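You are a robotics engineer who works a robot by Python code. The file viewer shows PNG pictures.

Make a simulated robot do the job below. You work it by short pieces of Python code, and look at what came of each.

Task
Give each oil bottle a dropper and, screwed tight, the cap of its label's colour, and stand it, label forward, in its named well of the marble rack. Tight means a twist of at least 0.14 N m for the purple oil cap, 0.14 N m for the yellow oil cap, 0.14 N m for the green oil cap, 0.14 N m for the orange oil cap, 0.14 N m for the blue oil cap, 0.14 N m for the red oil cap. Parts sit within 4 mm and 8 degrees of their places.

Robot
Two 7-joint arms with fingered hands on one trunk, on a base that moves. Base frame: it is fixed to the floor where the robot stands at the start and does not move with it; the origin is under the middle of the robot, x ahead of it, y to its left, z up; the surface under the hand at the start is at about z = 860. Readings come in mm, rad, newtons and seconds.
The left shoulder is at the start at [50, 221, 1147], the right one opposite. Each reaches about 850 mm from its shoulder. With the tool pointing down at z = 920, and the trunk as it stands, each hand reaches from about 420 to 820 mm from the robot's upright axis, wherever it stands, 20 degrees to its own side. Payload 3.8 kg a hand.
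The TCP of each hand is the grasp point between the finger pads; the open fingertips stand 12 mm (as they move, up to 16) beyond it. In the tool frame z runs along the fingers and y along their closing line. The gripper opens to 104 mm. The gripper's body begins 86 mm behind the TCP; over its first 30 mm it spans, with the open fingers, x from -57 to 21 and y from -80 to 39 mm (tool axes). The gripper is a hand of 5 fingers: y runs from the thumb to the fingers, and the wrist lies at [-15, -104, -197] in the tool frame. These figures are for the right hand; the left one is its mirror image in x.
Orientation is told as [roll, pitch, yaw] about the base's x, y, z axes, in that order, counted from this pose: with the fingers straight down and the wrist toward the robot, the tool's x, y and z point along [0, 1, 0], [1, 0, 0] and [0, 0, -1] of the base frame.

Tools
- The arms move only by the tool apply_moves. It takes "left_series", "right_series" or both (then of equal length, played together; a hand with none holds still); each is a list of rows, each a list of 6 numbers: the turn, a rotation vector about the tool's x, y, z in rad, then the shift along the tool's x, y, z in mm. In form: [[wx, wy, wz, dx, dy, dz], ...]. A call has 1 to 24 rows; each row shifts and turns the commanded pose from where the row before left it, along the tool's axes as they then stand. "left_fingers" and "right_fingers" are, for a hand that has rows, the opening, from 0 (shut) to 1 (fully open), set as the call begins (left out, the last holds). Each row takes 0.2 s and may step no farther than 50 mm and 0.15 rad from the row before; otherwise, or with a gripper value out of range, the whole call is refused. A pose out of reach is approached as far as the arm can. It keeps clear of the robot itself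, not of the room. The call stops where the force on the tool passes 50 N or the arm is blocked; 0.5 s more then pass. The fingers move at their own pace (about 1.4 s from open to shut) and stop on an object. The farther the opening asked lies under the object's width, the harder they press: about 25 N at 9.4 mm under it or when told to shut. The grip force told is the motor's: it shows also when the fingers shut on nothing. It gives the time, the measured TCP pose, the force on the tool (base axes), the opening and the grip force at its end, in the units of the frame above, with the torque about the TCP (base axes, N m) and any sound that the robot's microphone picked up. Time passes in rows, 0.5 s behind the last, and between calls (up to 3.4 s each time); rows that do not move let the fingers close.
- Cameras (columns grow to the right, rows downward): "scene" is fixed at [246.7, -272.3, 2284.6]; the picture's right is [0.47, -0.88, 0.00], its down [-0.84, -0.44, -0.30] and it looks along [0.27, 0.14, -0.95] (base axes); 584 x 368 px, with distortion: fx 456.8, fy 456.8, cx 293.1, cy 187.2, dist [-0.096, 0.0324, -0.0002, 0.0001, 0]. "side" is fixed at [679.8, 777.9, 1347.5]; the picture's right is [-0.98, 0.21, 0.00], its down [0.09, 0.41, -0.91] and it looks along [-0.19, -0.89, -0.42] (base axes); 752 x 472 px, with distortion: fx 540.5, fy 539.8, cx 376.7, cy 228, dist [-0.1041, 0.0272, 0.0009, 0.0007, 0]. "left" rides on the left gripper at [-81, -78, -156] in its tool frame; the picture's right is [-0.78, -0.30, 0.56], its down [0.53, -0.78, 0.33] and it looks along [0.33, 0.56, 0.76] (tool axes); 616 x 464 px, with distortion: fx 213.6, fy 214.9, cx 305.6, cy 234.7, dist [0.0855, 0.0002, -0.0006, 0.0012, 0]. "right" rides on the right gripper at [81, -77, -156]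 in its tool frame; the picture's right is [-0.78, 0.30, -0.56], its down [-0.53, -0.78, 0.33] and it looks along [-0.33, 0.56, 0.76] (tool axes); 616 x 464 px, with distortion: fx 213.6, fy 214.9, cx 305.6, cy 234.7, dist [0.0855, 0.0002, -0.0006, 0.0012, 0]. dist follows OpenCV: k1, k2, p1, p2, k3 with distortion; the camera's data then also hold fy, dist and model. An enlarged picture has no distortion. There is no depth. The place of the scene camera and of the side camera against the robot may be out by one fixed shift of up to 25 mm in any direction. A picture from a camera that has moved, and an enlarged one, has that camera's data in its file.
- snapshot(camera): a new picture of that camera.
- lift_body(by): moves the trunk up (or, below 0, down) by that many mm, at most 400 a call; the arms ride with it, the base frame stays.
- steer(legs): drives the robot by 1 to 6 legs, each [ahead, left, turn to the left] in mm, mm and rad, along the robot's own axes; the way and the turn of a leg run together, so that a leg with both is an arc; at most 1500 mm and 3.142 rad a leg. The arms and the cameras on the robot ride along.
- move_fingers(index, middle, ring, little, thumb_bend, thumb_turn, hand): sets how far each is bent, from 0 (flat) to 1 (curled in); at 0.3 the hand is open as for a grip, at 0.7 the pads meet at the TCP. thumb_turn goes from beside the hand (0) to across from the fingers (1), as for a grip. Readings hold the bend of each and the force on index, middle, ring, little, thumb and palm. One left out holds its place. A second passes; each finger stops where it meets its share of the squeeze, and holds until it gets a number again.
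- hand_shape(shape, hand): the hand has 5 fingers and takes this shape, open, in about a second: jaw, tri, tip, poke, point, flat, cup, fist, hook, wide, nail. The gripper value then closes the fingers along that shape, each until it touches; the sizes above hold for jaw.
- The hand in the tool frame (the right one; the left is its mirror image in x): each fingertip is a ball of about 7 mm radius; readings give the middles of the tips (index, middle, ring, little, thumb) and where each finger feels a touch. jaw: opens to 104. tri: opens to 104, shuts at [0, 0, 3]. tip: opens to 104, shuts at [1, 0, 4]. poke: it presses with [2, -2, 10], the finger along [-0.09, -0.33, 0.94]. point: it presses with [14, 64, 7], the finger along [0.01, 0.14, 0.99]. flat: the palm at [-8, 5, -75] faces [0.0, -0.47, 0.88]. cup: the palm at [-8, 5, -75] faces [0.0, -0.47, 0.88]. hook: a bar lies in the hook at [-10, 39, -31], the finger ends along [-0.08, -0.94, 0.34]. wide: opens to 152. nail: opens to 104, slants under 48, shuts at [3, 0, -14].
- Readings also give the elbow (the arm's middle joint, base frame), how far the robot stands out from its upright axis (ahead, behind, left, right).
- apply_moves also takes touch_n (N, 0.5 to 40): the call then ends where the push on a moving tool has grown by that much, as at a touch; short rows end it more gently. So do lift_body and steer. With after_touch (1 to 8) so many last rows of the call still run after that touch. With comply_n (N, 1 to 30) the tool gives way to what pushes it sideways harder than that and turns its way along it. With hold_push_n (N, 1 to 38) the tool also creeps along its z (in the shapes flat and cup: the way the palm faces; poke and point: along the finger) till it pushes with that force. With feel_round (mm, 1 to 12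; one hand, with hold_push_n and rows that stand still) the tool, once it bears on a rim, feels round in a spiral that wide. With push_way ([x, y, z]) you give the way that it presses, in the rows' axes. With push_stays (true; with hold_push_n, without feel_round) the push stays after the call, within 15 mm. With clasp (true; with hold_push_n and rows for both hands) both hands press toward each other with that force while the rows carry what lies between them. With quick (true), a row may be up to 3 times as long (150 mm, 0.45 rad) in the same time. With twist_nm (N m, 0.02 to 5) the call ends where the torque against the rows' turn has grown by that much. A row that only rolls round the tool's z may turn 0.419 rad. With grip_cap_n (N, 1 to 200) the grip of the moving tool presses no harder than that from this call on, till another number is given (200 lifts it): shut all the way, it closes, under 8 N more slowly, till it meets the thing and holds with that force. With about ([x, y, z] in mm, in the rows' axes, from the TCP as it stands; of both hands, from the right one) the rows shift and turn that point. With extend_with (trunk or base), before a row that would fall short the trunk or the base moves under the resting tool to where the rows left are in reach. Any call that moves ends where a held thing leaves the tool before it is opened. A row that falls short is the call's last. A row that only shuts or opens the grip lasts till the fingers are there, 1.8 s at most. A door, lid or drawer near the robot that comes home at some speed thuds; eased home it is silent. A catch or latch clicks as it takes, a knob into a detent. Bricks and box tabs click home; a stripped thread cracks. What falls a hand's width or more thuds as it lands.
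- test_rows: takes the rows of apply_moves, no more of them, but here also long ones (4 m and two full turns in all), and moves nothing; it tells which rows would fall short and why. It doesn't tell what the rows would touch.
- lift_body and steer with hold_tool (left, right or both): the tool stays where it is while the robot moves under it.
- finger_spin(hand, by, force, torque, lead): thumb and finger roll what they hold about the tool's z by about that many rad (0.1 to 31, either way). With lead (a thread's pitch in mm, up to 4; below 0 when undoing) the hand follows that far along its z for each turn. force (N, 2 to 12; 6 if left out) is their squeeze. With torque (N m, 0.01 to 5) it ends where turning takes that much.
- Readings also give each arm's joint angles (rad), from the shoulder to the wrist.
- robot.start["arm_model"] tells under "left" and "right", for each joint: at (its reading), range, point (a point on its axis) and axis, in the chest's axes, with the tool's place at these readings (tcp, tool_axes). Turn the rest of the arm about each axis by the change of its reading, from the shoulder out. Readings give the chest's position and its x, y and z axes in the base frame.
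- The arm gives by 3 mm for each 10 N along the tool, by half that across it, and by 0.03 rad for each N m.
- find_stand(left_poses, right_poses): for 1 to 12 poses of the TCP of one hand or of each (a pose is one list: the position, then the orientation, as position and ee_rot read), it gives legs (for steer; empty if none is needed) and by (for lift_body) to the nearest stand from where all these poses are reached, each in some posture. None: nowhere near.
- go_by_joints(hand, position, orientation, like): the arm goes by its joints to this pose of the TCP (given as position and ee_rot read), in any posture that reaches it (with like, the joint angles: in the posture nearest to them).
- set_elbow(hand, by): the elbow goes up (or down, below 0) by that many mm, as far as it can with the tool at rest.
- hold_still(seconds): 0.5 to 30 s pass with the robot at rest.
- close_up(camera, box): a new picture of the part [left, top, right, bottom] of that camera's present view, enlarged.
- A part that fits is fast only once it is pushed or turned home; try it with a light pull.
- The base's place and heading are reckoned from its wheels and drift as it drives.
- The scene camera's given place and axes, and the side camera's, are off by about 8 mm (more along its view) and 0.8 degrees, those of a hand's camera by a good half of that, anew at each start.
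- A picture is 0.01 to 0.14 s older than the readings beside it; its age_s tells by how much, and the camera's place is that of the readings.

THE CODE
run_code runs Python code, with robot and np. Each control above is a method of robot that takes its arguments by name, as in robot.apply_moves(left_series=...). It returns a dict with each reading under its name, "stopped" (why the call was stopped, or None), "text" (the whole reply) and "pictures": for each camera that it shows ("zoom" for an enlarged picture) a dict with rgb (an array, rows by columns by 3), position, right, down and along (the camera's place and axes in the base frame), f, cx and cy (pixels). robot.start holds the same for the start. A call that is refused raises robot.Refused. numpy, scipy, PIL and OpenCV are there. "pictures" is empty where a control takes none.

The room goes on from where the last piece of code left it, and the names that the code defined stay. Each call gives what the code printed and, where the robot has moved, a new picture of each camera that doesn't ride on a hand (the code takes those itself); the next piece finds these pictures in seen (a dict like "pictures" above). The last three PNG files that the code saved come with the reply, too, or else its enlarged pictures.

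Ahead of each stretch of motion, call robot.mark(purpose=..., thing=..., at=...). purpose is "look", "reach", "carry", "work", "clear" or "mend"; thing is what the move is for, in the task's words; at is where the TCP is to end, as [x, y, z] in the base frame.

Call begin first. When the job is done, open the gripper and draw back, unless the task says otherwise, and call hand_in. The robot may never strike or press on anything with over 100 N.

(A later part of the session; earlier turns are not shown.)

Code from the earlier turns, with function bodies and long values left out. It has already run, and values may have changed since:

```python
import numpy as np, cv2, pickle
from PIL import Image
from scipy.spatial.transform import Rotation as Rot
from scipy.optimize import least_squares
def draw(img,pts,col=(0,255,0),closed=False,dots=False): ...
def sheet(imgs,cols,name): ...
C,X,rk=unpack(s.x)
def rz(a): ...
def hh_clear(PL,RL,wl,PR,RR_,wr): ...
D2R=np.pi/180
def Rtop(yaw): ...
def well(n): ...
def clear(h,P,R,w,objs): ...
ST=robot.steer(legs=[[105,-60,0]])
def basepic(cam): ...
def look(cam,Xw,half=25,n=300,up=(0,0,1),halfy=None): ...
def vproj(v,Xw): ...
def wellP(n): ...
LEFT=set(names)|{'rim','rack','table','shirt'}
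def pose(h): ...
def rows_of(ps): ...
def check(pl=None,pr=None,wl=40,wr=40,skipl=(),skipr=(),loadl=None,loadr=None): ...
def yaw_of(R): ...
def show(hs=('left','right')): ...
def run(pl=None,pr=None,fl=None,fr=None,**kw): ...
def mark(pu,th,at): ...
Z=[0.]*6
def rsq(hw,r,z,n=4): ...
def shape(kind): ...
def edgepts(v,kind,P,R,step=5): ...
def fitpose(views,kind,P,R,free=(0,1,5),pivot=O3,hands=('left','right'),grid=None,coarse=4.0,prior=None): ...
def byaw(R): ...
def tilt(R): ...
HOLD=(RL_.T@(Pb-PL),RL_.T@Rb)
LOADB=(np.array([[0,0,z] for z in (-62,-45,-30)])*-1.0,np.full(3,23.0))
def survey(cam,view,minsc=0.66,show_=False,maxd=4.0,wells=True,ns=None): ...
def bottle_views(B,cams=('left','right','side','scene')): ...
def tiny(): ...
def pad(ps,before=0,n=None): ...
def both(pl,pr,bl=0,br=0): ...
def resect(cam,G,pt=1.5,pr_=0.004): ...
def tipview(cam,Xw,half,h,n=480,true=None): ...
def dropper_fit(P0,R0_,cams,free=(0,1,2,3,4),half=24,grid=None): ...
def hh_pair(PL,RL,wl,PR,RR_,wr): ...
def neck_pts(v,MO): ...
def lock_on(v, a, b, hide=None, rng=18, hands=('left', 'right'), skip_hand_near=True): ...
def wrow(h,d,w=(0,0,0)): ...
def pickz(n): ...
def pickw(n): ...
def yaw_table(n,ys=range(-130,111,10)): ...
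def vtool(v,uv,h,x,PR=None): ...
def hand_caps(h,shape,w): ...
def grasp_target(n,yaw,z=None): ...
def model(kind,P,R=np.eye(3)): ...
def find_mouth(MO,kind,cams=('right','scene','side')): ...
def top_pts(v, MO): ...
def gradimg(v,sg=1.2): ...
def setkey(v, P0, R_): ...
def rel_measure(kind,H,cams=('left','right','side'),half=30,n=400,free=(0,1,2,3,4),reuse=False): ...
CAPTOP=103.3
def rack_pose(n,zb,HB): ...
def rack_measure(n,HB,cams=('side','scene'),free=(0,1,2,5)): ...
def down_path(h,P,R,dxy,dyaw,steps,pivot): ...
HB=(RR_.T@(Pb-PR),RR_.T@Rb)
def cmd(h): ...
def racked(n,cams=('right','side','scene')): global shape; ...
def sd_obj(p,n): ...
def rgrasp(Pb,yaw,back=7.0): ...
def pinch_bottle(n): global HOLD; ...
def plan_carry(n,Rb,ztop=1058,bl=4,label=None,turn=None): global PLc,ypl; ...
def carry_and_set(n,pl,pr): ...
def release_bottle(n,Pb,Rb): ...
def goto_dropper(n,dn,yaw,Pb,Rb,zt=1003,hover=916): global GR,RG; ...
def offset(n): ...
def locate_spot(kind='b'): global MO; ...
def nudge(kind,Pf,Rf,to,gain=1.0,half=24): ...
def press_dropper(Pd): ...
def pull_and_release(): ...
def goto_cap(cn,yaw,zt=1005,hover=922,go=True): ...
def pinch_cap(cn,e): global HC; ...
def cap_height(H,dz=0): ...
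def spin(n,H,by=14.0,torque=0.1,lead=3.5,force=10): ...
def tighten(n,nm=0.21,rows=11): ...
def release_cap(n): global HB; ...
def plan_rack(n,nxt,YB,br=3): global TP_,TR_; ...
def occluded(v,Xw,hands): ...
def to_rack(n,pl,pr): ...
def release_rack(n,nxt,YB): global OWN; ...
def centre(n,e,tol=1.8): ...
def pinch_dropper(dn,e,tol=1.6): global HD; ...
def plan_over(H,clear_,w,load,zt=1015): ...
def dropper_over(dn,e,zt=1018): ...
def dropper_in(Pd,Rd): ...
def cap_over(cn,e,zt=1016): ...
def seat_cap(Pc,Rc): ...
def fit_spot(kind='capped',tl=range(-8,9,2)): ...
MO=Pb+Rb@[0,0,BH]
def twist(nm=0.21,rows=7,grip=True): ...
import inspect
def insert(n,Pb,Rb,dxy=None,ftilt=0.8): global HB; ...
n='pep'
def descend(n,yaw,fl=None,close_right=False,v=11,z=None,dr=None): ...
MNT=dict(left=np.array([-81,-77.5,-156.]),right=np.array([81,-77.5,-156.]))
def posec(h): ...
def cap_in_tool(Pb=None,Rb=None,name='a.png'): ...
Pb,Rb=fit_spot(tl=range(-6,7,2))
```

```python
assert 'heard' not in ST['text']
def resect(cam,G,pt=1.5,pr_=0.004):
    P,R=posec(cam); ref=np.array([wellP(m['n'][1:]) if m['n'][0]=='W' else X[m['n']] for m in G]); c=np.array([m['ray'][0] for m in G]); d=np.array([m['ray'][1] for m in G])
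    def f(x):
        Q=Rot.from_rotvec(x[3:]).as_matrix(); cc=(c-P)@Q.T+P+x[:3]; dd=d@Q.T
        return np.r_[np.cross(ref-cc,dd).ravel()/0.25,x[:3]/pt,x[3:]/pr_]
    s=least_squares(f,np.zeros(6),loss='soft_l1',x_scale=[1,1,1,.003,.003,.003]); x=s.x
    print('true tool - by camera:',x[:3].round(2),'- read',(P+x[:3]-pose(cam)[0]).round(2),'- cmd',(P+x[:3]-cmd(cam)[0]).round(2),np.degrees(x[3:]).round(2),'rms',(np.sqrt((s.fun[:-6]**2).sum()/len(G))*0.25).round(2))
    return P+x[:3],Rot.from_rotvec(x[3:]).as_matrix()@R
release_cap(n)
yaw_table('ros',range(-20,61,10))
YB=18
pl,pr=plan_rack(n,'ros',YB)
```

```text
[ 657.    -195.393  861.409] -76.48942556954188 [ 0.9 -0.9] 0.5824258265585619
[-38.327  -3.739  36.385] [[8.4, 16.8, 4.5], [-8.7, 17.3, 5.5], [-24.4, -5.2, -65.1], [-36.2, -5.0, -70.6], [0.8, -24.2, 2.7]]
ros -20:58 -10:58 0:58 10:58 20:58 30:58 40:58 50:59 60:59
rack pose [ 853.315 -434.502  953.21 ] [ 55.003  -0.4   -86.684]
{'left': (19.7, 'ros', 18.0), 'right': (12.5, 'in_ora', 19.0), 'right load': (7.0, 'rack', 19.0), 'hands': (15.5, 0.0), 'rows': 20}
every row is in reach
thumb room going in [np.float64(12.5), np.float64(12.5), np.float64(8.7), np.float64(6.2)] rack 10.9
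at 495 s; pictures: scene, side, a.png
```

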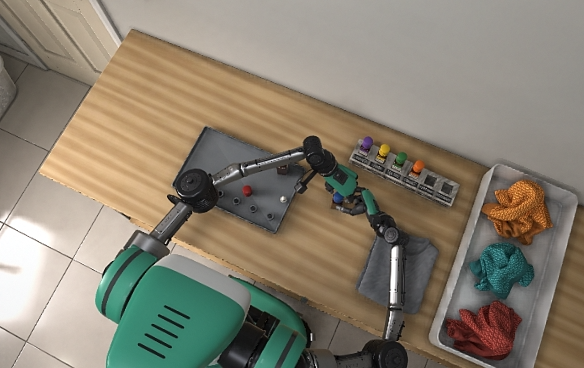

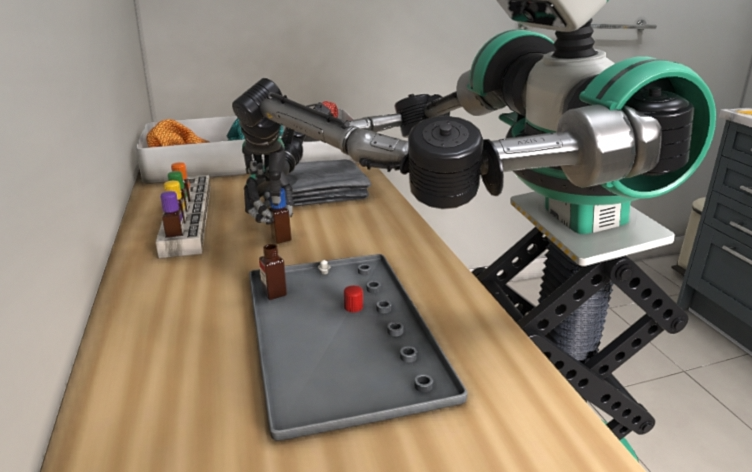

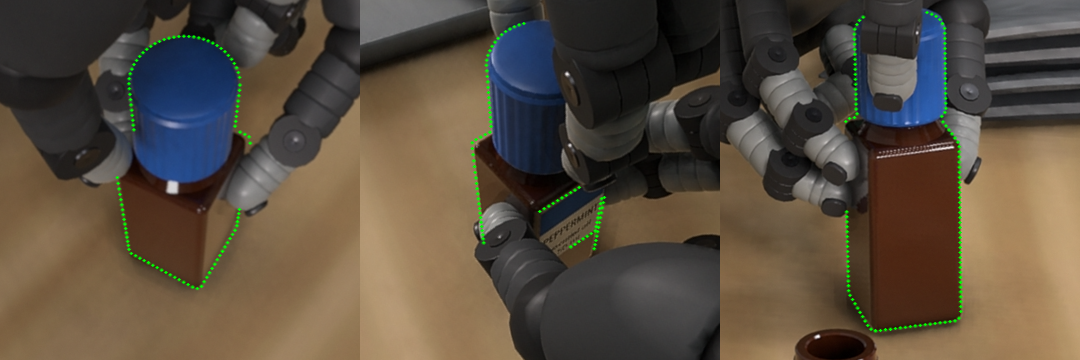

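```python
print(LEFT)
Pb,Rb=to_rack(n,pl,pr)
Pb6,Rb6=rack_measure(n,HB,free=(0,1,2,3,4,5))
```

```text
{'spot', 'd6', 'c_ros', 'rack', 'in_lem', 'ros', 'shirt', 'rim', 'in_tea', 'in_lav', 'r3', 'r2', 'r4', 'r5', 'r1', 'r6', 'table', 'in_ora'}
left off aim [ 0.4 -1.1 -0.8] [0.   0.18 0.05]
right off aim [ 0.1 -0.5  0.5] [-0.07  0.17  0.17]
  > left joints allow a turn about the tool's z of: [2.618, -1.745]
  > right joints allow a turn about the tool's z of: [1.745, -1.571]
left [681.   10.8 977.2] rpy [ 0.1  0.2 18. ] F [-0.3, 0.4, -0.3] T [-0.02, 0.01, 0.0] w 38.5 ff [0.0, 0.1, 0.0, 0.1, 0.1, 0.0] 
    q [ 1.73  0.53 -1.51  1.7   0.96 -1.58  1.46] el [427.0, 284.7, 1151.4] tips [[-0.1, 27.3, 3.7], [0.0, -28.2, 2.8]]
right [ 853.4 -435.   953.7] rpy [ 54.8  -0.5 -86.5] F [0.5, 0.1, -0.3] T [0.04, 0.0, 0.01] w 19.8 ff [9.1, 11.0, 0.1, 0.0, 20.1, 0.1] 
    q [ 1.09  0.66 -0.82  1.29  0.02 -1.22  2.36] el [368.0, -442.9, 1020.6] tips [[8.4, 16.8, 4.5], [-8.1, 17.2, 4.3], [2.0, -24.0, 3.2]]
foot - well [ 1.5 -0.5  8.2] by reading [-0.1 -0.5  7.5] yaw off 2.7 tilt [0.2 0.1] 0.59
foot - well [ 1.3 -0.5  8.4] by reading [-0.1 -0.5  7.5] yaw off 2.3 tilt [0.4 0.1] 0.6
at 499 s; pictures: scene, side, a.png
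```

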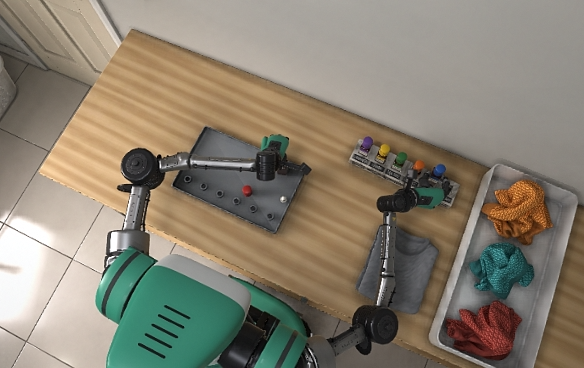

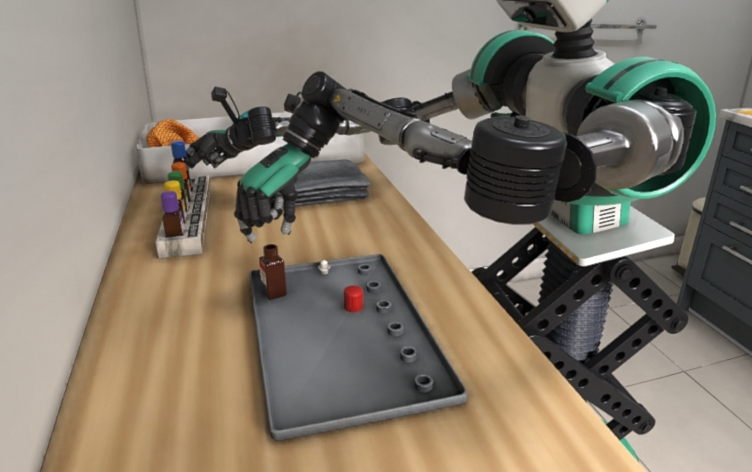

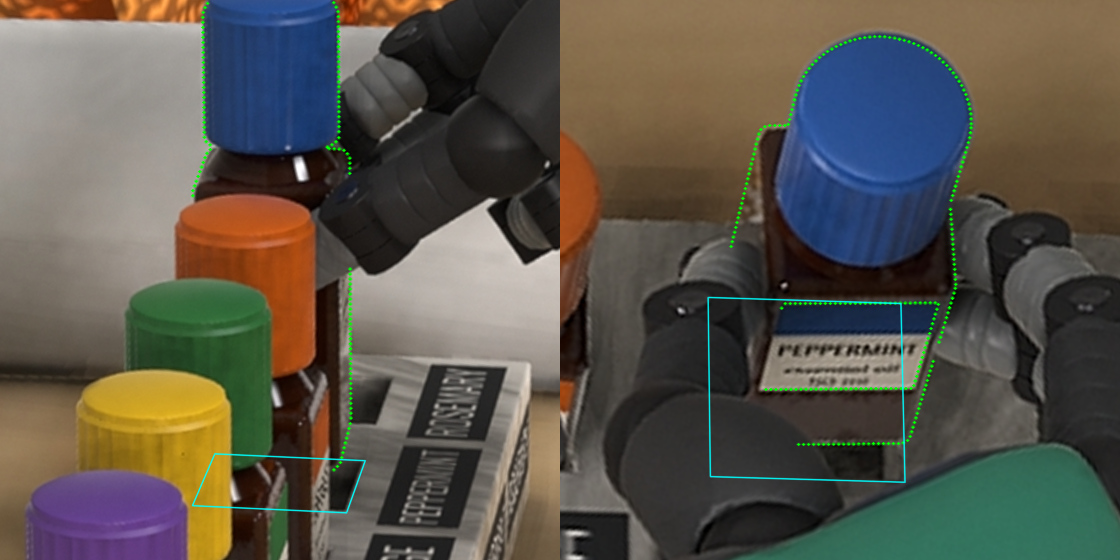

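```python
Pm=(Pb+Pb6)/2; Rm=Rot.from_matrix([Rb,Rb6]).mean().as_matrix()
dep=insert(n,Pm,Rm,dxy=-(Pm-wellP(n))[:2])
```

```text
cmd - read [-0.6  0.8 -0.3]
first row [-0.028  0.004  0.021 -2.65  -0.883 -0.227]
STOPPED: stopped in row 6 (right hand): the force on the tool changed by as much as was asked; the commanded pose now lies on the row's line, as far along as the tool got
  > right joints allow a turn about the tool's z of: [1.745, -1.571]
  > stopped in row 6 (right hand): the force on the tool changed by as much as was asked; the commanded pose now lies on the row's line, as far along as the tool got
right [ 853.3 -433.3  941.7] rpy [ 55.2  -0.3 -88.8] F [-0.2, 0.3, -1.6] T [-0.01, 0.01, -0.03] w 21.1 ff [8.9, 12.3, 0.0, 0.0, 21.0, 0.0] 
    q [ 1.08  0.63 -0.82  1.26 -0.02 -1.24  2.4 ] el [368.2, -435.2, 1013.3] tips [[9.2, 17.7, 5.8], [-9.5, 17.5, 4.5], [1.5, -23.5, 3.4]]
moved [ -0.1   1.7 -12. ] depth -3.6978849649226504
at 501 s; pictures: scene, side, a.png
```

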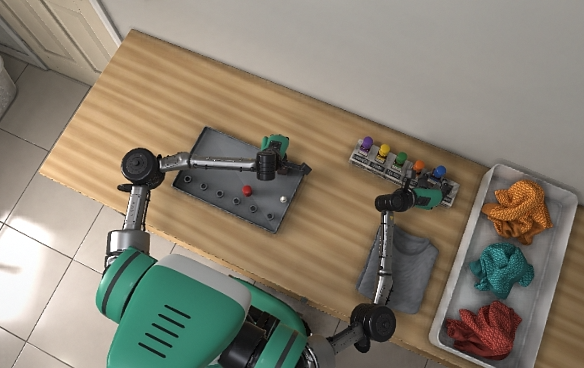

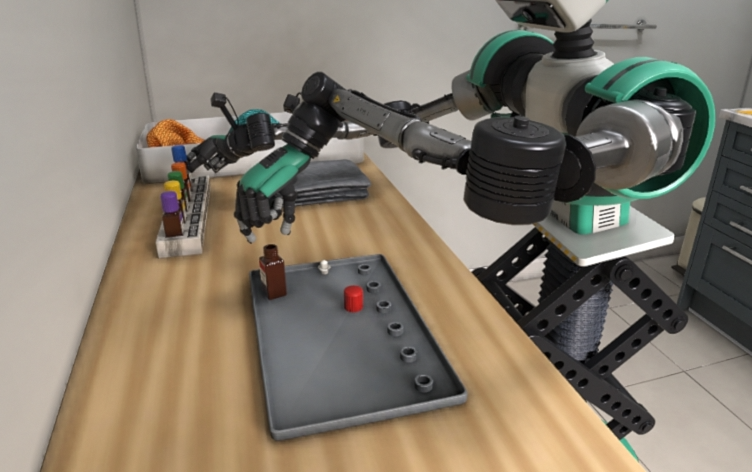

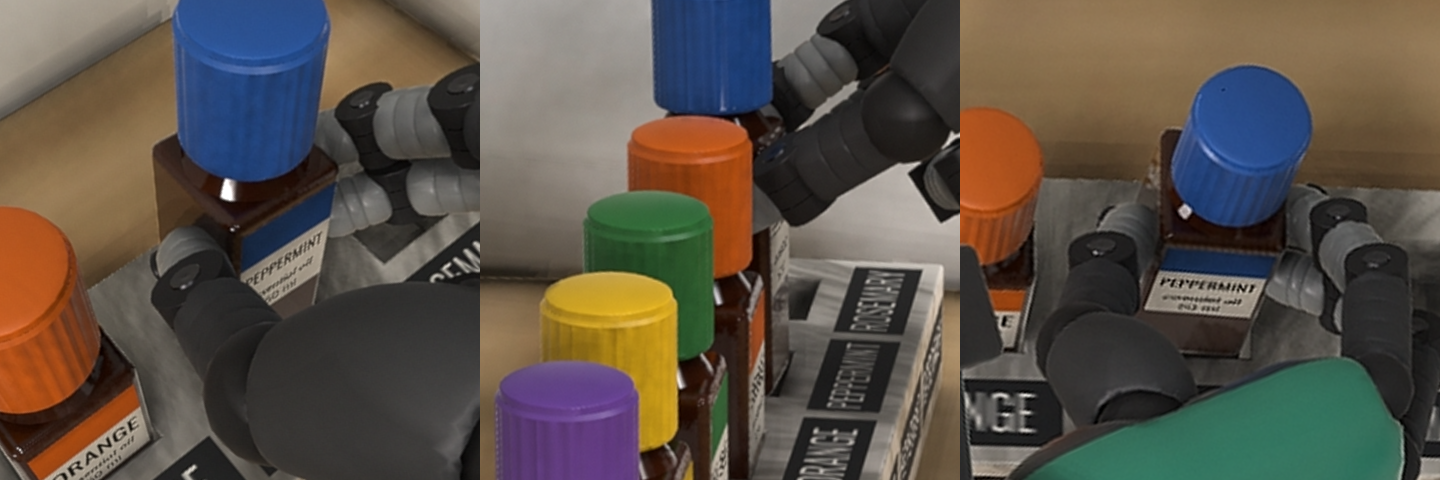

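```python
Pb6,Rb6=rack_measure(n,HB,cams=('side','scene','right'),free=(0,1,2,3,4,5)); Image.open('a.png').save('b.png')
W=wellP(n); ims=[]
for c,half in (('scene',26),('side',30),('right',30)):
    v=look(c,W+[-8,0,2],half,520,up=(1,0,0) if c=='scene' else (0,0,1)); im=np.clip((v['rgb']/255.)**0.7*255,0,255).astype(np.uint8).copy()
    draw(im,vproj(v,model('w',W)[0][0][[0,1,3,2]]),(0,255,255),True); ims.append(im)
sheet(ims,3,'a.png'); print(model('w',W)[0][0]-W, rk, [ (k,well(k).round(1)) for k in ('lav','lem','tea','ora','pep','ros')])
```

```text
foot - well [ 0.2  1.3 -1.7] by reading [ 1.8  1.  -3.6] yaw off -1.6 tilt [ 1.9 -3.7] 0.57
[[-16.892 -17.503   0.   ]
 [-17.503  16.892   0.   ]
 [ 17.503 -16.892   0.   ]
 [ 16.892  17.503   0.   ]] [ 856.812 -198.765    0.018  893.92   860.621   57.988   34.266   47.479   31.443   32.538] [('lav', array([ 856.8, -198.8,    0. ])), ('lem', array([ 857.8, -256.7,    0. ])), ('tea', array([ 858.9, -314.7,    0. ])), ('ora', array([ 859.9, -372.7,    0. ])), ('pep', array([ 860.9, -430.7,    0. ])), ('ros', array([ 862. , -488.7,    0. ]))]
at 501 s; pictures: b.png, a.png
```

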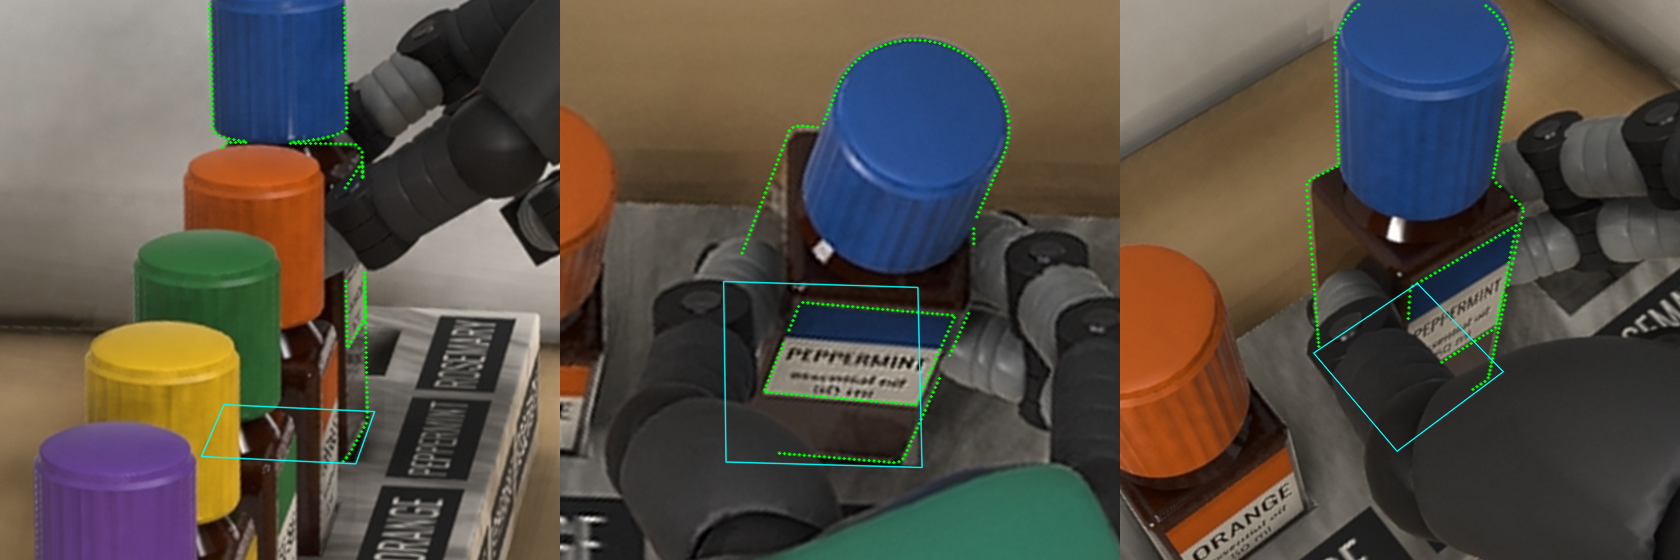

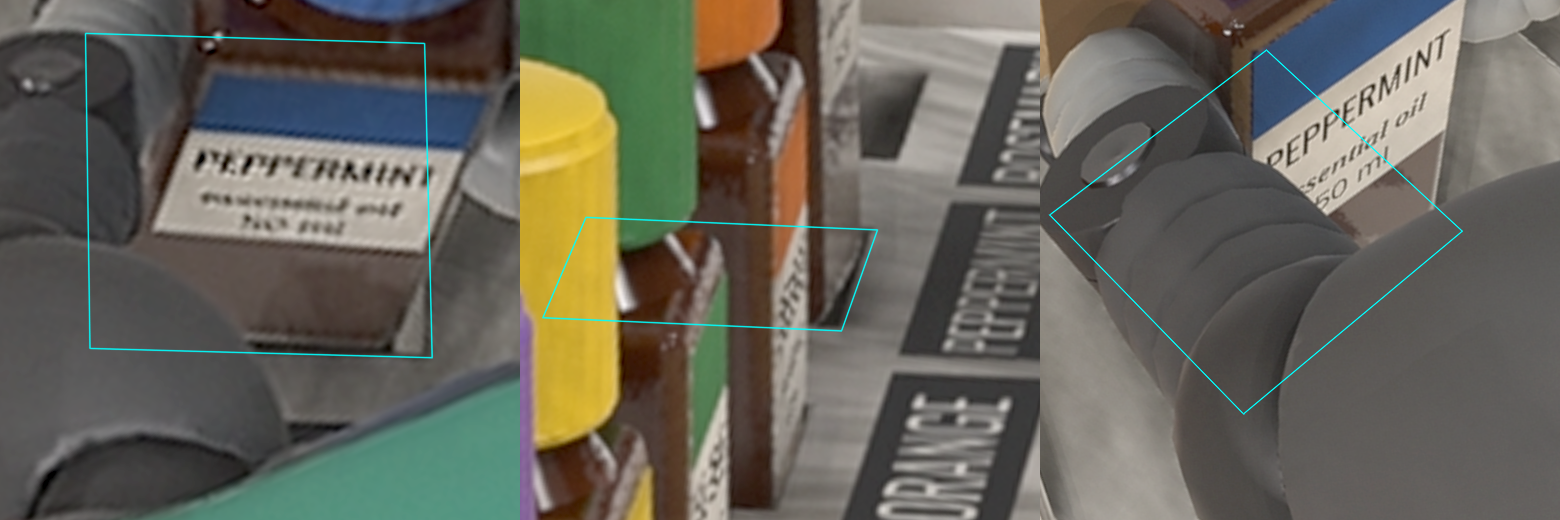

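```python
def insert2(n,Pb,Rb,steps,ftilt=0.85,fyaw=0.8,touch=6):
    global HB
    PR,RR_=pose('right'); e=Pb-wellP(n); dy=(byaw(Rb)-np.degrees(rk[2]))%360-180
    Rt=Rot.from_rotvec(np.cross(Rb[:,2],[0,0,1])*ftilt).as_matrix(); Q=rz(-dy*fyaw*D2R)@Rt
    R1=Q@RR_; P1=Pb+Q@(PR-Pb)+np.r_[-e[:2],0]; pr=[(PR,RR_)]; z=0
    for s_ in steps: z+=s_; pr.append((P1-[0,0,z],R1))
    print('first row',np.round(rows_of(pr)[0],3),'room',clear('right',P1-[0,0,e[2]+23.5],R1,24,[o for o in LEFT if o[:3]=='in_']),clear('right',P1-[0,0,e[2]+23.5],R1,24,['rack']))
    run(None,rows_of(pr),touch_n=touch); show(['right']); d=pose('right')[0]-P1; print('depth',e[2]+d[2])
    HB=(RR_.T@(Pb-PR),RR_.T@Rb)
    sheet([look(c,wellP(n)+[0,0,35],60,480,up=(1,0,0) if c=='scene' else (0,0,1))['rgb'] for c in ('right','side','scene')],3,'a.png'); return e[2]+d[2]
mark('mend','peppermint oil bottle',pose('right')[0]+[-1,1,-21])
dep=insert2(n,Pb6,Rb6,[-1.5,0.5,2,2,3,4,4,4,3,2,2,2])
```

```text
first row [-0.013  0.028 -0.059  0.286 -1.3   -2.047] room (np.float64(5.379482775407151), 'in_ora') (np.float64(9.449016106034207), 'rack')
STOPPED: stopped in row 12 (right hand): the force on the tool changed by as much as was asked; the commanded pose now lies on the row's line, as far along as the tool got
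  > right joints allow a turn about the tool's z of: [2.094, -1.745]
  > stopped in row 12 (right hand): the force on the tool changed by as much as was asked; the commanded pose now lies on the row's line, as far along as the tool got
right [ 851.1 -433.2  921.6] rpy [ 57.   -3.4 -87.7] F [0.8, -0.2, 1.1] T [0.03, -0.04, 0.02] w 21.1 ff [9.7, 11.2, 0.0, 0.0, 20.4, 0.1] 
    q [ 1.03  0.63 -0.84  1.26 -0.12 -1.18  2.46] el [364.2, -437.1, 1003.9] tips [[9.2, 17.7, 5.8], [-9.5, 17.5, 4.5], [1.5, -23.5, 3.4]]
depth -21.709961556503004
at 504 s; pictures: scene, side, a.png
```

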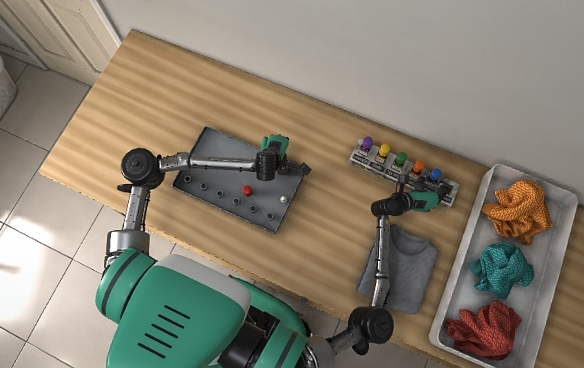

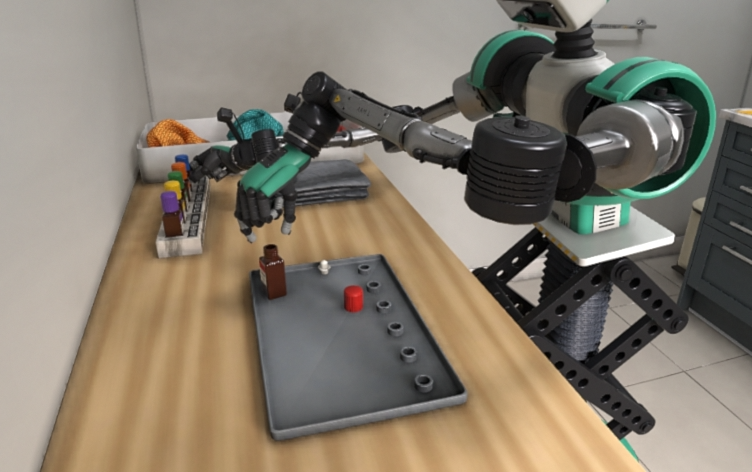

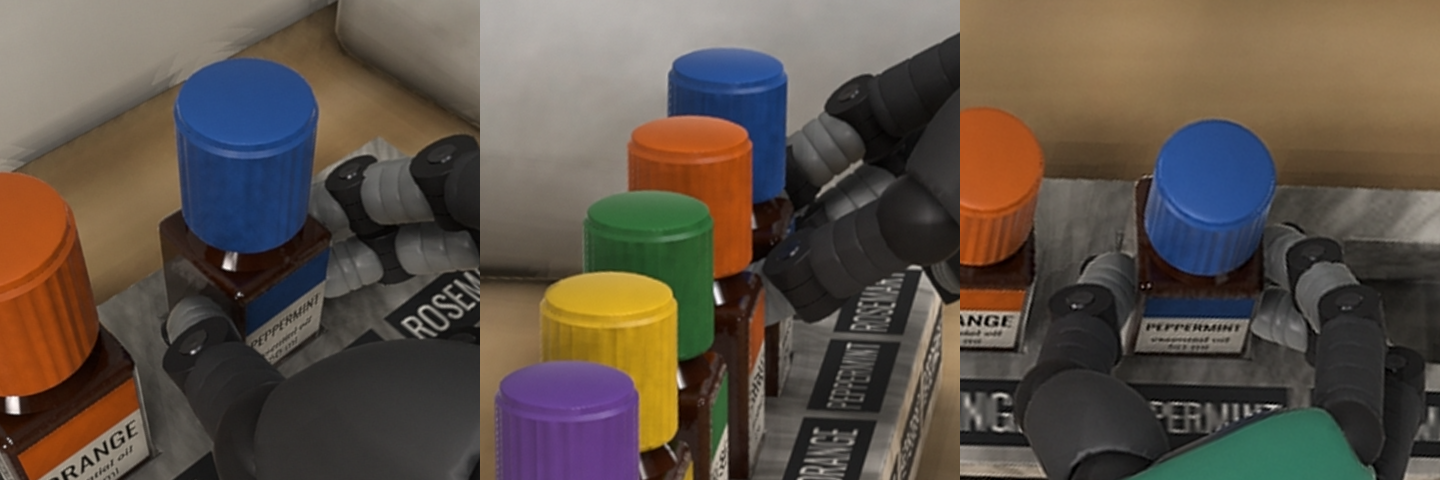

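```python
src=inspect.getsource(release_rack).replace("bias=(TL_[0]-pose('left')[0])*0.5","bias=(TL_[0]-cmd('left')[0])*0.6"); exec(src)
src=inspect.getsource(descend).replace("bias=(TL_[0]-pose('left')[0])*0.5","bias=(TL_[0]-cmd('left')[0])*0.6"); exec(src)
e=release_rack('pep','ros',YB)
```

```text
35.0 [0.0, 0.1, 0.0, 0.1, 0.0, 0.0] [0.1, -0.2, -0.1]
left [('ros', [-0.5, -0.6]), ('c_ros', [0.0, -0.8]), ('d6', [-0.3, -0.4]), ('r1', [0.5, -1.6])] left out ['r2']
true tool - by camera: [0.32 0.27 0.6 ] - read [ 0.12 -0.54 -0.17] - cmd [ 0.46 -0.42  0.56] [0.06 0.03 0.07] rms 0.03
{'left': (5.9, 'ros', 3.25), 'right': (3.6, 'in_ora', 0.0), 'hands': (170.3, 6.0), 'rows': 7}
left off aim [-0.5 -0.9 -0.4] [ 0.18 -0.18 -0.12]
right off aim [ 0.3 -0.4 -0.5] [ 0.  0. -0.]
  > left joints allow a turn about the tool's z of: [2.793, -1.745]
  > right joints allow a turn about the tool's z of: [3.316, -1.745]
left [679.8  11.2 944.8] rpy [ 0.1 -0.2 17.9] F [0.0, 0.3, -0.3] T [0.05, 0.02, 0.0] w 38.5 ff [0.0, 0.0, 0.0, 0.0, 0.0, 0.0] 
    q [ 1.68  0.54 -1.54  1.71  0.89 -1.54  1.49] el [418.8, 286.0, 1137.5] tips [[-0.1, 27.3, 3.7], [0.0, -28.2, 2.8]]
right [ 798.1 -433.1  955.1] rpy [ 57.   -3.6 -87.6] F [-0.2, 0.9, -0.1] T [0.0, 0.02, 0.0] w 35.0 ff [0.0, 0.0, 0.0, 0.1, 0.0, 0.0] 
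    q [ 0.93  0.79 -0.77  1.58 -0.06 -1.34  2.43] el [328.9, -473.2, 1006.0] tips [[7.8, 25.8, 4.6], [-9.3, 24.7, 4.3], [-0.3, -27.4, 2.8]]
left [('ros', [-1.1, 0.8]), ('c_ros', [-1.0, 0.7]), ('d6', [-1.1, 0.6])] left out []
true tool - by camera: [ 1.08 -0.62 -0.19] - read [ 0.68 -0.25  0.79] - cmd [-0.02 -1.31  0.69] [0.03 0.03 0.01] rms 0.05
still to go (tool axes) [1.1 0.4 0.1]
pep foot - well [ -0.4   0.8 -23.3] yaw off -0.6 tilt [ 0.3 -0.7] 0.6
at 507 s; pictures: scene, side, a.png
```

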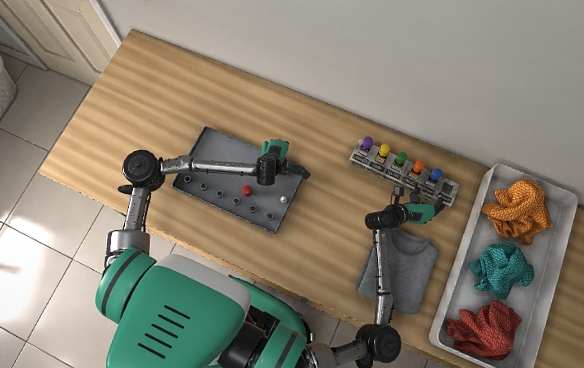

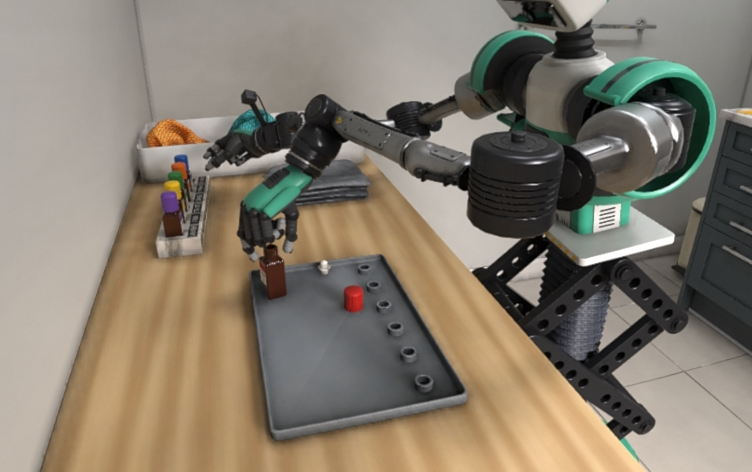

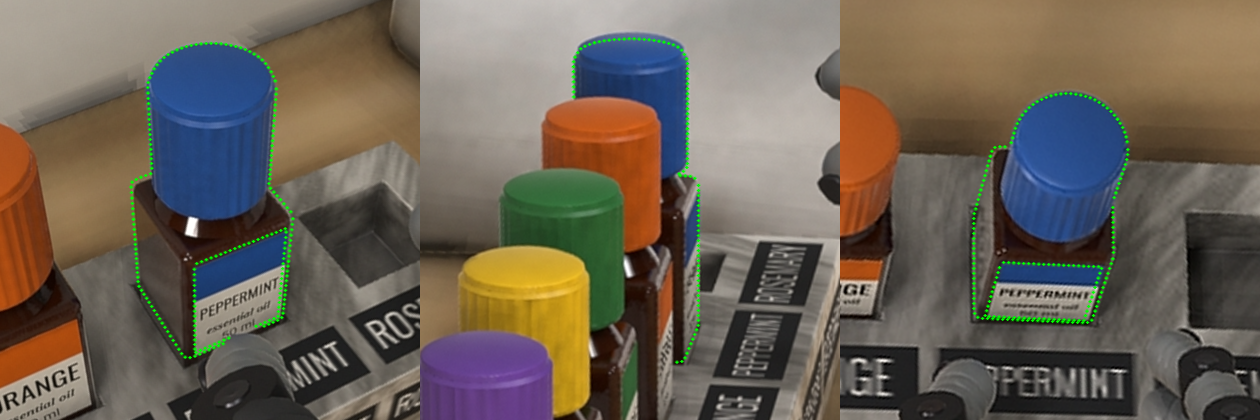

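```python
n='ros'
e=centre(n,e,tol=1.8)
Pb,Rb=pinch_bottle(n)
pl,pr=plan_carry(n,Rb,bl=5)
```

```text
> left joints allow a turn about the tool's z of: [2.793, -1.745]
left [679.9  11.3 944.5] rpy [ 0.1 -0.2 17.9] F [0.5, -0.4, -0.1] T [0.01, 0.01, 0.03] w 17.7 ff [11.0, 0.0, 0.1, 0.0, 11.8, 0.1] 
    q [ 1.68  0.54 -1.54  1.72  0.89 -1.54  1.5 ] el [418.8, 286.0, 1137.5] tips [[-0.7, 13.9, 4.0], [0.5, -17.5, 1.7]]
[-1.147  0.805  0.223] yaw 18.154289655562955 17.841639225678673 [ 0.5 -0.2] 0.6213370461282036
[ 1.308 -1.359 78.975]
left yaw 17.876283208081688 -> -75.27800644748127
{'left': (58.6, 'rim', 0.0), 'left load': (7.1, 'rim', 0.0), 'right': (34.9, 'in_pep', 2.75), 'hands': (22.5, 21.0), 'rows': 22}
every row is in reach
at 508 s; pictures: scene, side, a.png
```

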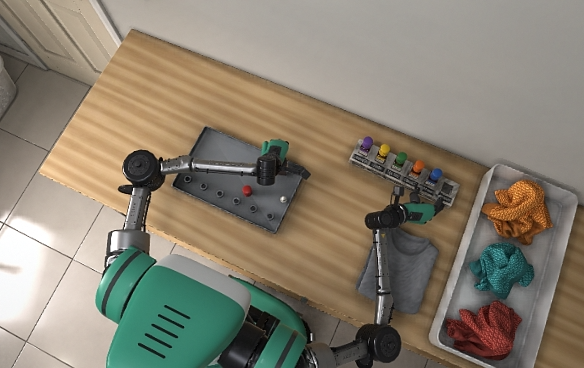

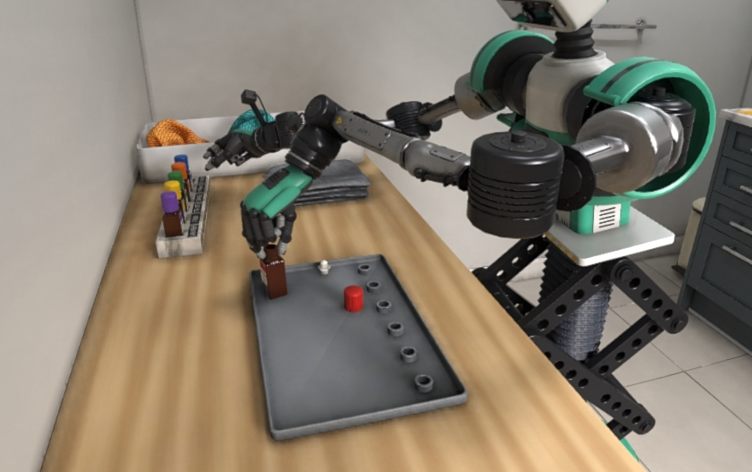

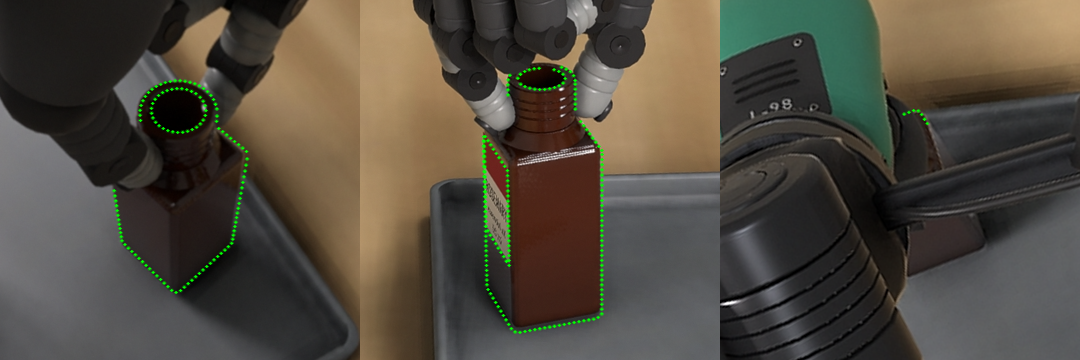

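```python
HOLD=(HOLD[0]+[0,0,0.8],HOLD[1])
pl,pr=plan_carry(n,Rb,ztop=1000,bl=5)
c=check(pl,pr,wl=17,wr=58,loadl=LOADB); assert c['hands'][0]>15 and c['left load'][0]>5 and c['rows']<=24
Pb,Rb=carry_and_set(n,pl,pr)
```

```text
left yaw 17.876283208081688 -> -75.27800644748127
{'left': (58.6, 'rim', 0.0), 'left load': (7.1, 'rim', 0.0), 'right': (34.9, 'in_pep', 2.75), 'hands': (22.9, 20.0), 'rows': 21}
every row is in reach
left off aim [ 0.2 -1.2  0.8] [-0.59  0.2   0.51]
right off aim [-0.3 -0.5 -0.8] [ 0.14  0.04 -0.05]
  > left joints allow a turn about the tool's z of: [0.524, -2.094]
  > right joints allow a turn about the tool's z of: [2.269, -1.222]
left [ 659.3 -197.8  947.1] rpy [ -0.3  -0.5 -74.8] F [0.0, 0.6, -0.1] T [0.01, 0.02, 0.01] w 16.1 ff [10.5, 0.0, 0.0, 0.1, 10.6, 0.0] 
    q [ 1.55  0.12 -1.32  1.15  1.54 -1.09 -0.35] el [446.5, 170.3, 1107.3] tips [[-0.7, 13.9, 4.0], [-0.3, -17.9, 2.6]]
right [ 676.5 -258.3  950.8] rpy [56.1  0.  15. ] F [-1.0, 0.2, -0.1] T [0.01, -0.01, 0.01] w 58.1 ff [0.0, 0.0, 0.0, 0.0, 0.1, 0.1] 
    q [ 0.96  1.01 -0.8   1.45  2.12 -0.94  0.07] el [297.5, -516.8, 1045.2] tips [[8.2, 36.4, 5.2], [-9.6, 35.3, 4.7], [0.1, -37.3, 2.5]]
hanging [ 658.301 -196.619  868.498] [ 659.932 -196.964  867.31 ] -69.01991381048468 [1.4 0. ] 0.56474250375906
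STOPPED: stopped in row 4 (left hand): the force on the tool changed by as much as was asked; the commanded pose now lies on the row's line, as far along as the tool got
  > left joints allow a turn about the tool's z of: [0.524, -2.094]
  > stopped in row 4 (left hand): the force on the tool changed by as much as was asked; the commanded pose now lies on the row's line, as far along as the tool got
left [ 658.7 -196.   939.7] rpy [ -0.3  -0.2 -75.3] F [0.1, -0.2, 0.6] T [0.0, 0.01, 0.01] w 16.2 ff [10.9, 0.0, 0.0, 0.0, 10.9, 0.0] 
    q [ 1.56  0.12 -1.36  1.15  1.57 -1.07 -0.36] el [444.1, 170.4, 1109.3] tips [[-0.7, 13.9, 4.0], [-0.3, -17.9, 2.6]]
[-0.6  1.8 -7.4]
at 514 s; pictures: scene, side, a.png
```

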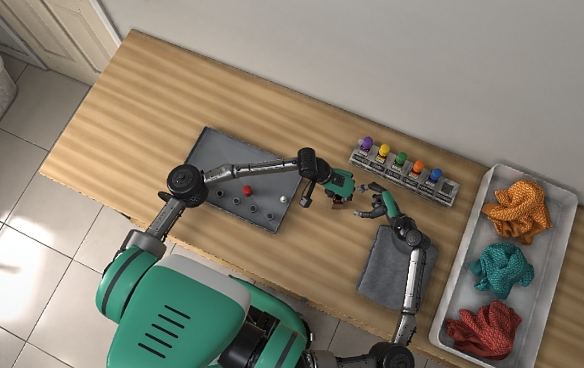

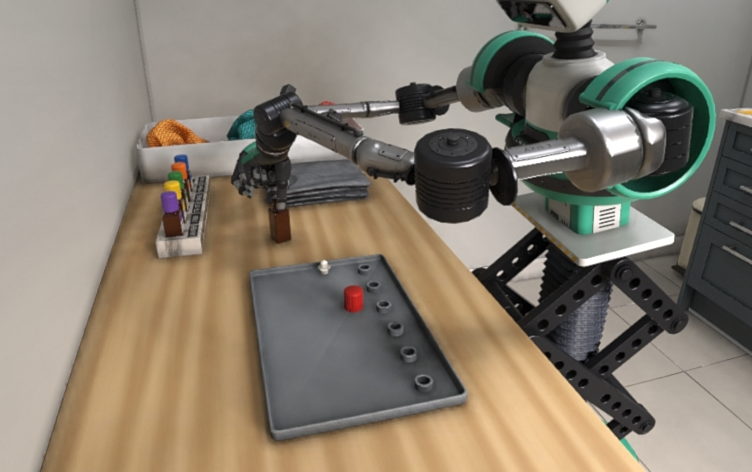

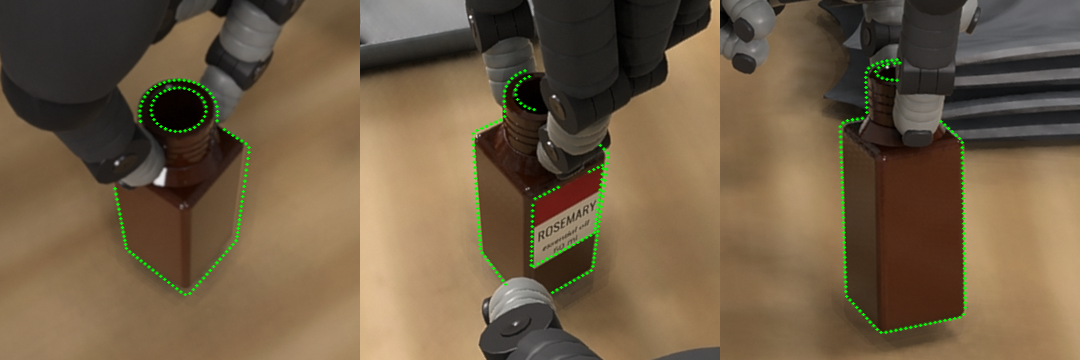

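```python
Pb,Rb=release_bottle(n,Pb,Rb)
for z_ in (887.3,888.0):
    print('z',z_,' '.join('%d:%.1f'%(y,clear('left',np.r_[X['d6'][:2],z_],Rtop(y),26,['rim'])[0]) for y in range(-100,31,10)))
yaw_table('c_ros')
# the laundry bin's near edge, from the scene camera
import itertools
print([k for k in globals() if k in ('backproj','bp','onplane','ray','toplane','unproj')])
```

```text
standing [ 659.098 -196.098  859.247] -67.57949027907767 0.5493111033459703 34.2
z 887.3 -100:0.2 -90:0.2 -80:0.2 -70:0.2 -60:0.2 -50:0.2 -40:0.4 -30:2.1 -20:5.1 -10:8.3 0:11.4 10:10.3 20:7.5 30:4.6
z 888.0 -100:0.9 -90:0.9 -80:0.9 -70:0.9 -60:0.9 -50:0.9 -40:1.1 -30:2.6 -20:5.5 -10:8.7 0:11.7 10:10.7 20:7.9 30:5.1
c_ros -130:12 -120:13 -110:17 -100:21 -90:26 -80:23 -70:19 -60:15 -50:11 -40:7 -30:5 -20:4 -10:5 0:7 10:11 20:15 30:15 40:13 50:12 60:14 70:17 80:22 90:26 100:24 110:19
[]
at 516 s; pictures: scene, side, a.png
```

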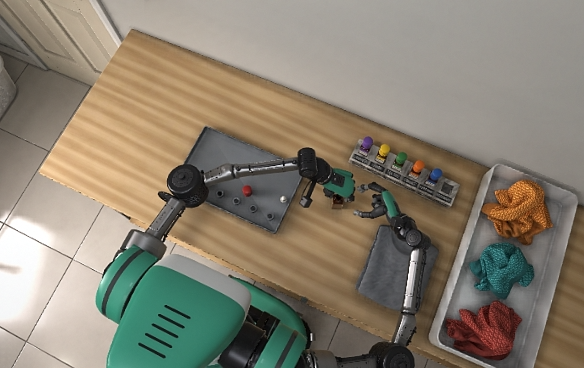

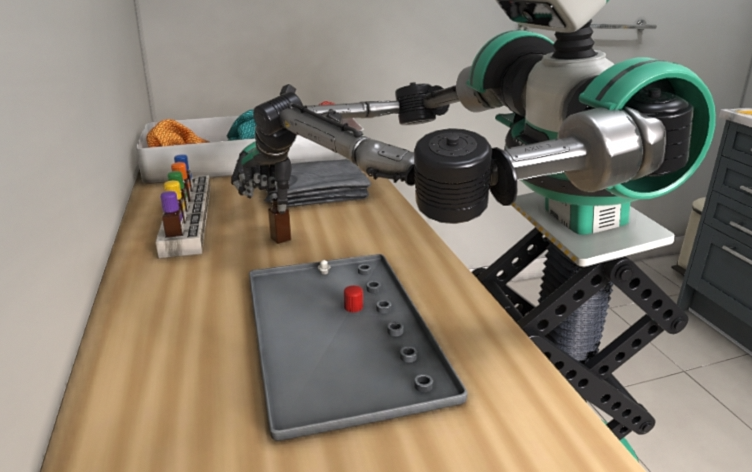

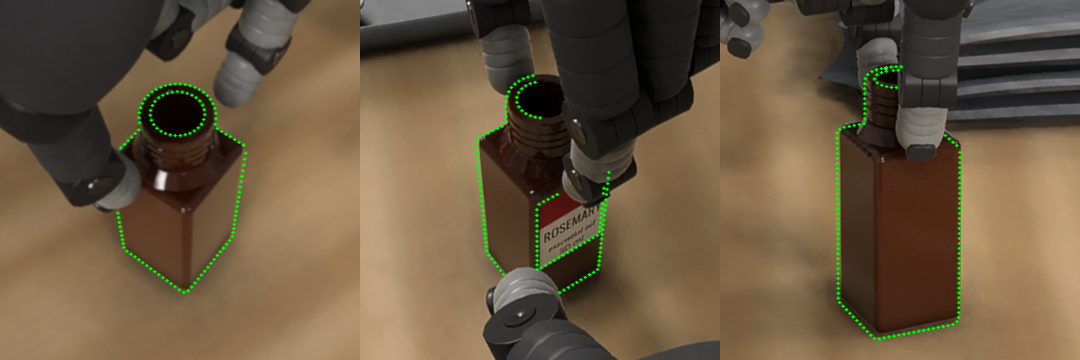

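```python
dn='d6'; yaw=-18
GR,RG=rgrasp(Pb,byaw(Rb)); print('hands at the mouth',[round(hh_clear(np.r_[Pb[:2],957],Rtop(y),36,GR,RG,26),1) for y in (-70,-76,-85,-92)],'shirt',clear('right',GR,RG,57,['shirt','rack','table']))
goto_dropper(n,dn,yaw,Pb,Rb,zt=985)
```

```text
hands at the mouth [np.float64(15.7), np.float64(18.1), np.float64(16.1), np.float64(13.6)] shirt (np.float64(28.968759415180898), 'table')
{'left': (4.1, 'spot', 0.5), 'right': (10.1, 'spot', 10.0), 'hands': (18.5, 0.0), 'rows': 13} {'left': (20.8, 'd6', 12.0), 'right': (10.1, 'spot', 10.0), 'hands': (18.5, 0.0), 'rows': 13} every row is in reach
left off aim [-0.5  1.2  0.6] [ 0.08 -0.33  0.3 ]
right off aim [-0.1  0.6  0.2] [-0.14  0.13 -0.02]
  > left joints allow a turn about the tool's z of: [3.665, -2.094]
  > right joints allow a turn about the tool's z of: [2.269, -1.222]
left [592.3 -38.9 916.6] rpy [  0.2  -0.3 -17.7] F [0.0, 0.0, -0.3] T [0.0, 0.04, -0.01] w 34.2 ff [0.0, 0.1, 0.1, 0.1, 0.0, 0.0] 
    q [ 1.58  0.68 -1.54  2.04  0.87 -1.27  1.14] el [399.4, 318.4, 1114.7] tips [[0.4, 24.9, 3.7], [0.1, -26.2, 3.1]]
right [ 662.6 -201.6  912.7] rpy [55.9  0.2 22.4] F [0.2, -0.2, -0.4] T [0.04, 0.01, -0.01] w 58.1 ff [0.0, 0.0, 0.0, 0.1, 0.0, 0.0] 
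    q [ 0.95  0.88 -0.85  1.42  2.09 -0.95 -0.01] el [315.9, -490.7, 1021.1] tips [[8.2, 36.4, 5.2], [-9.6, 35.3, 4.7], [0.1, -37.3, 2.5]]
bottle in right tool [ 2.365 -1.858  4.219] 0.9294266912727274
at 519 s; pictures: scene, side, a.png
```

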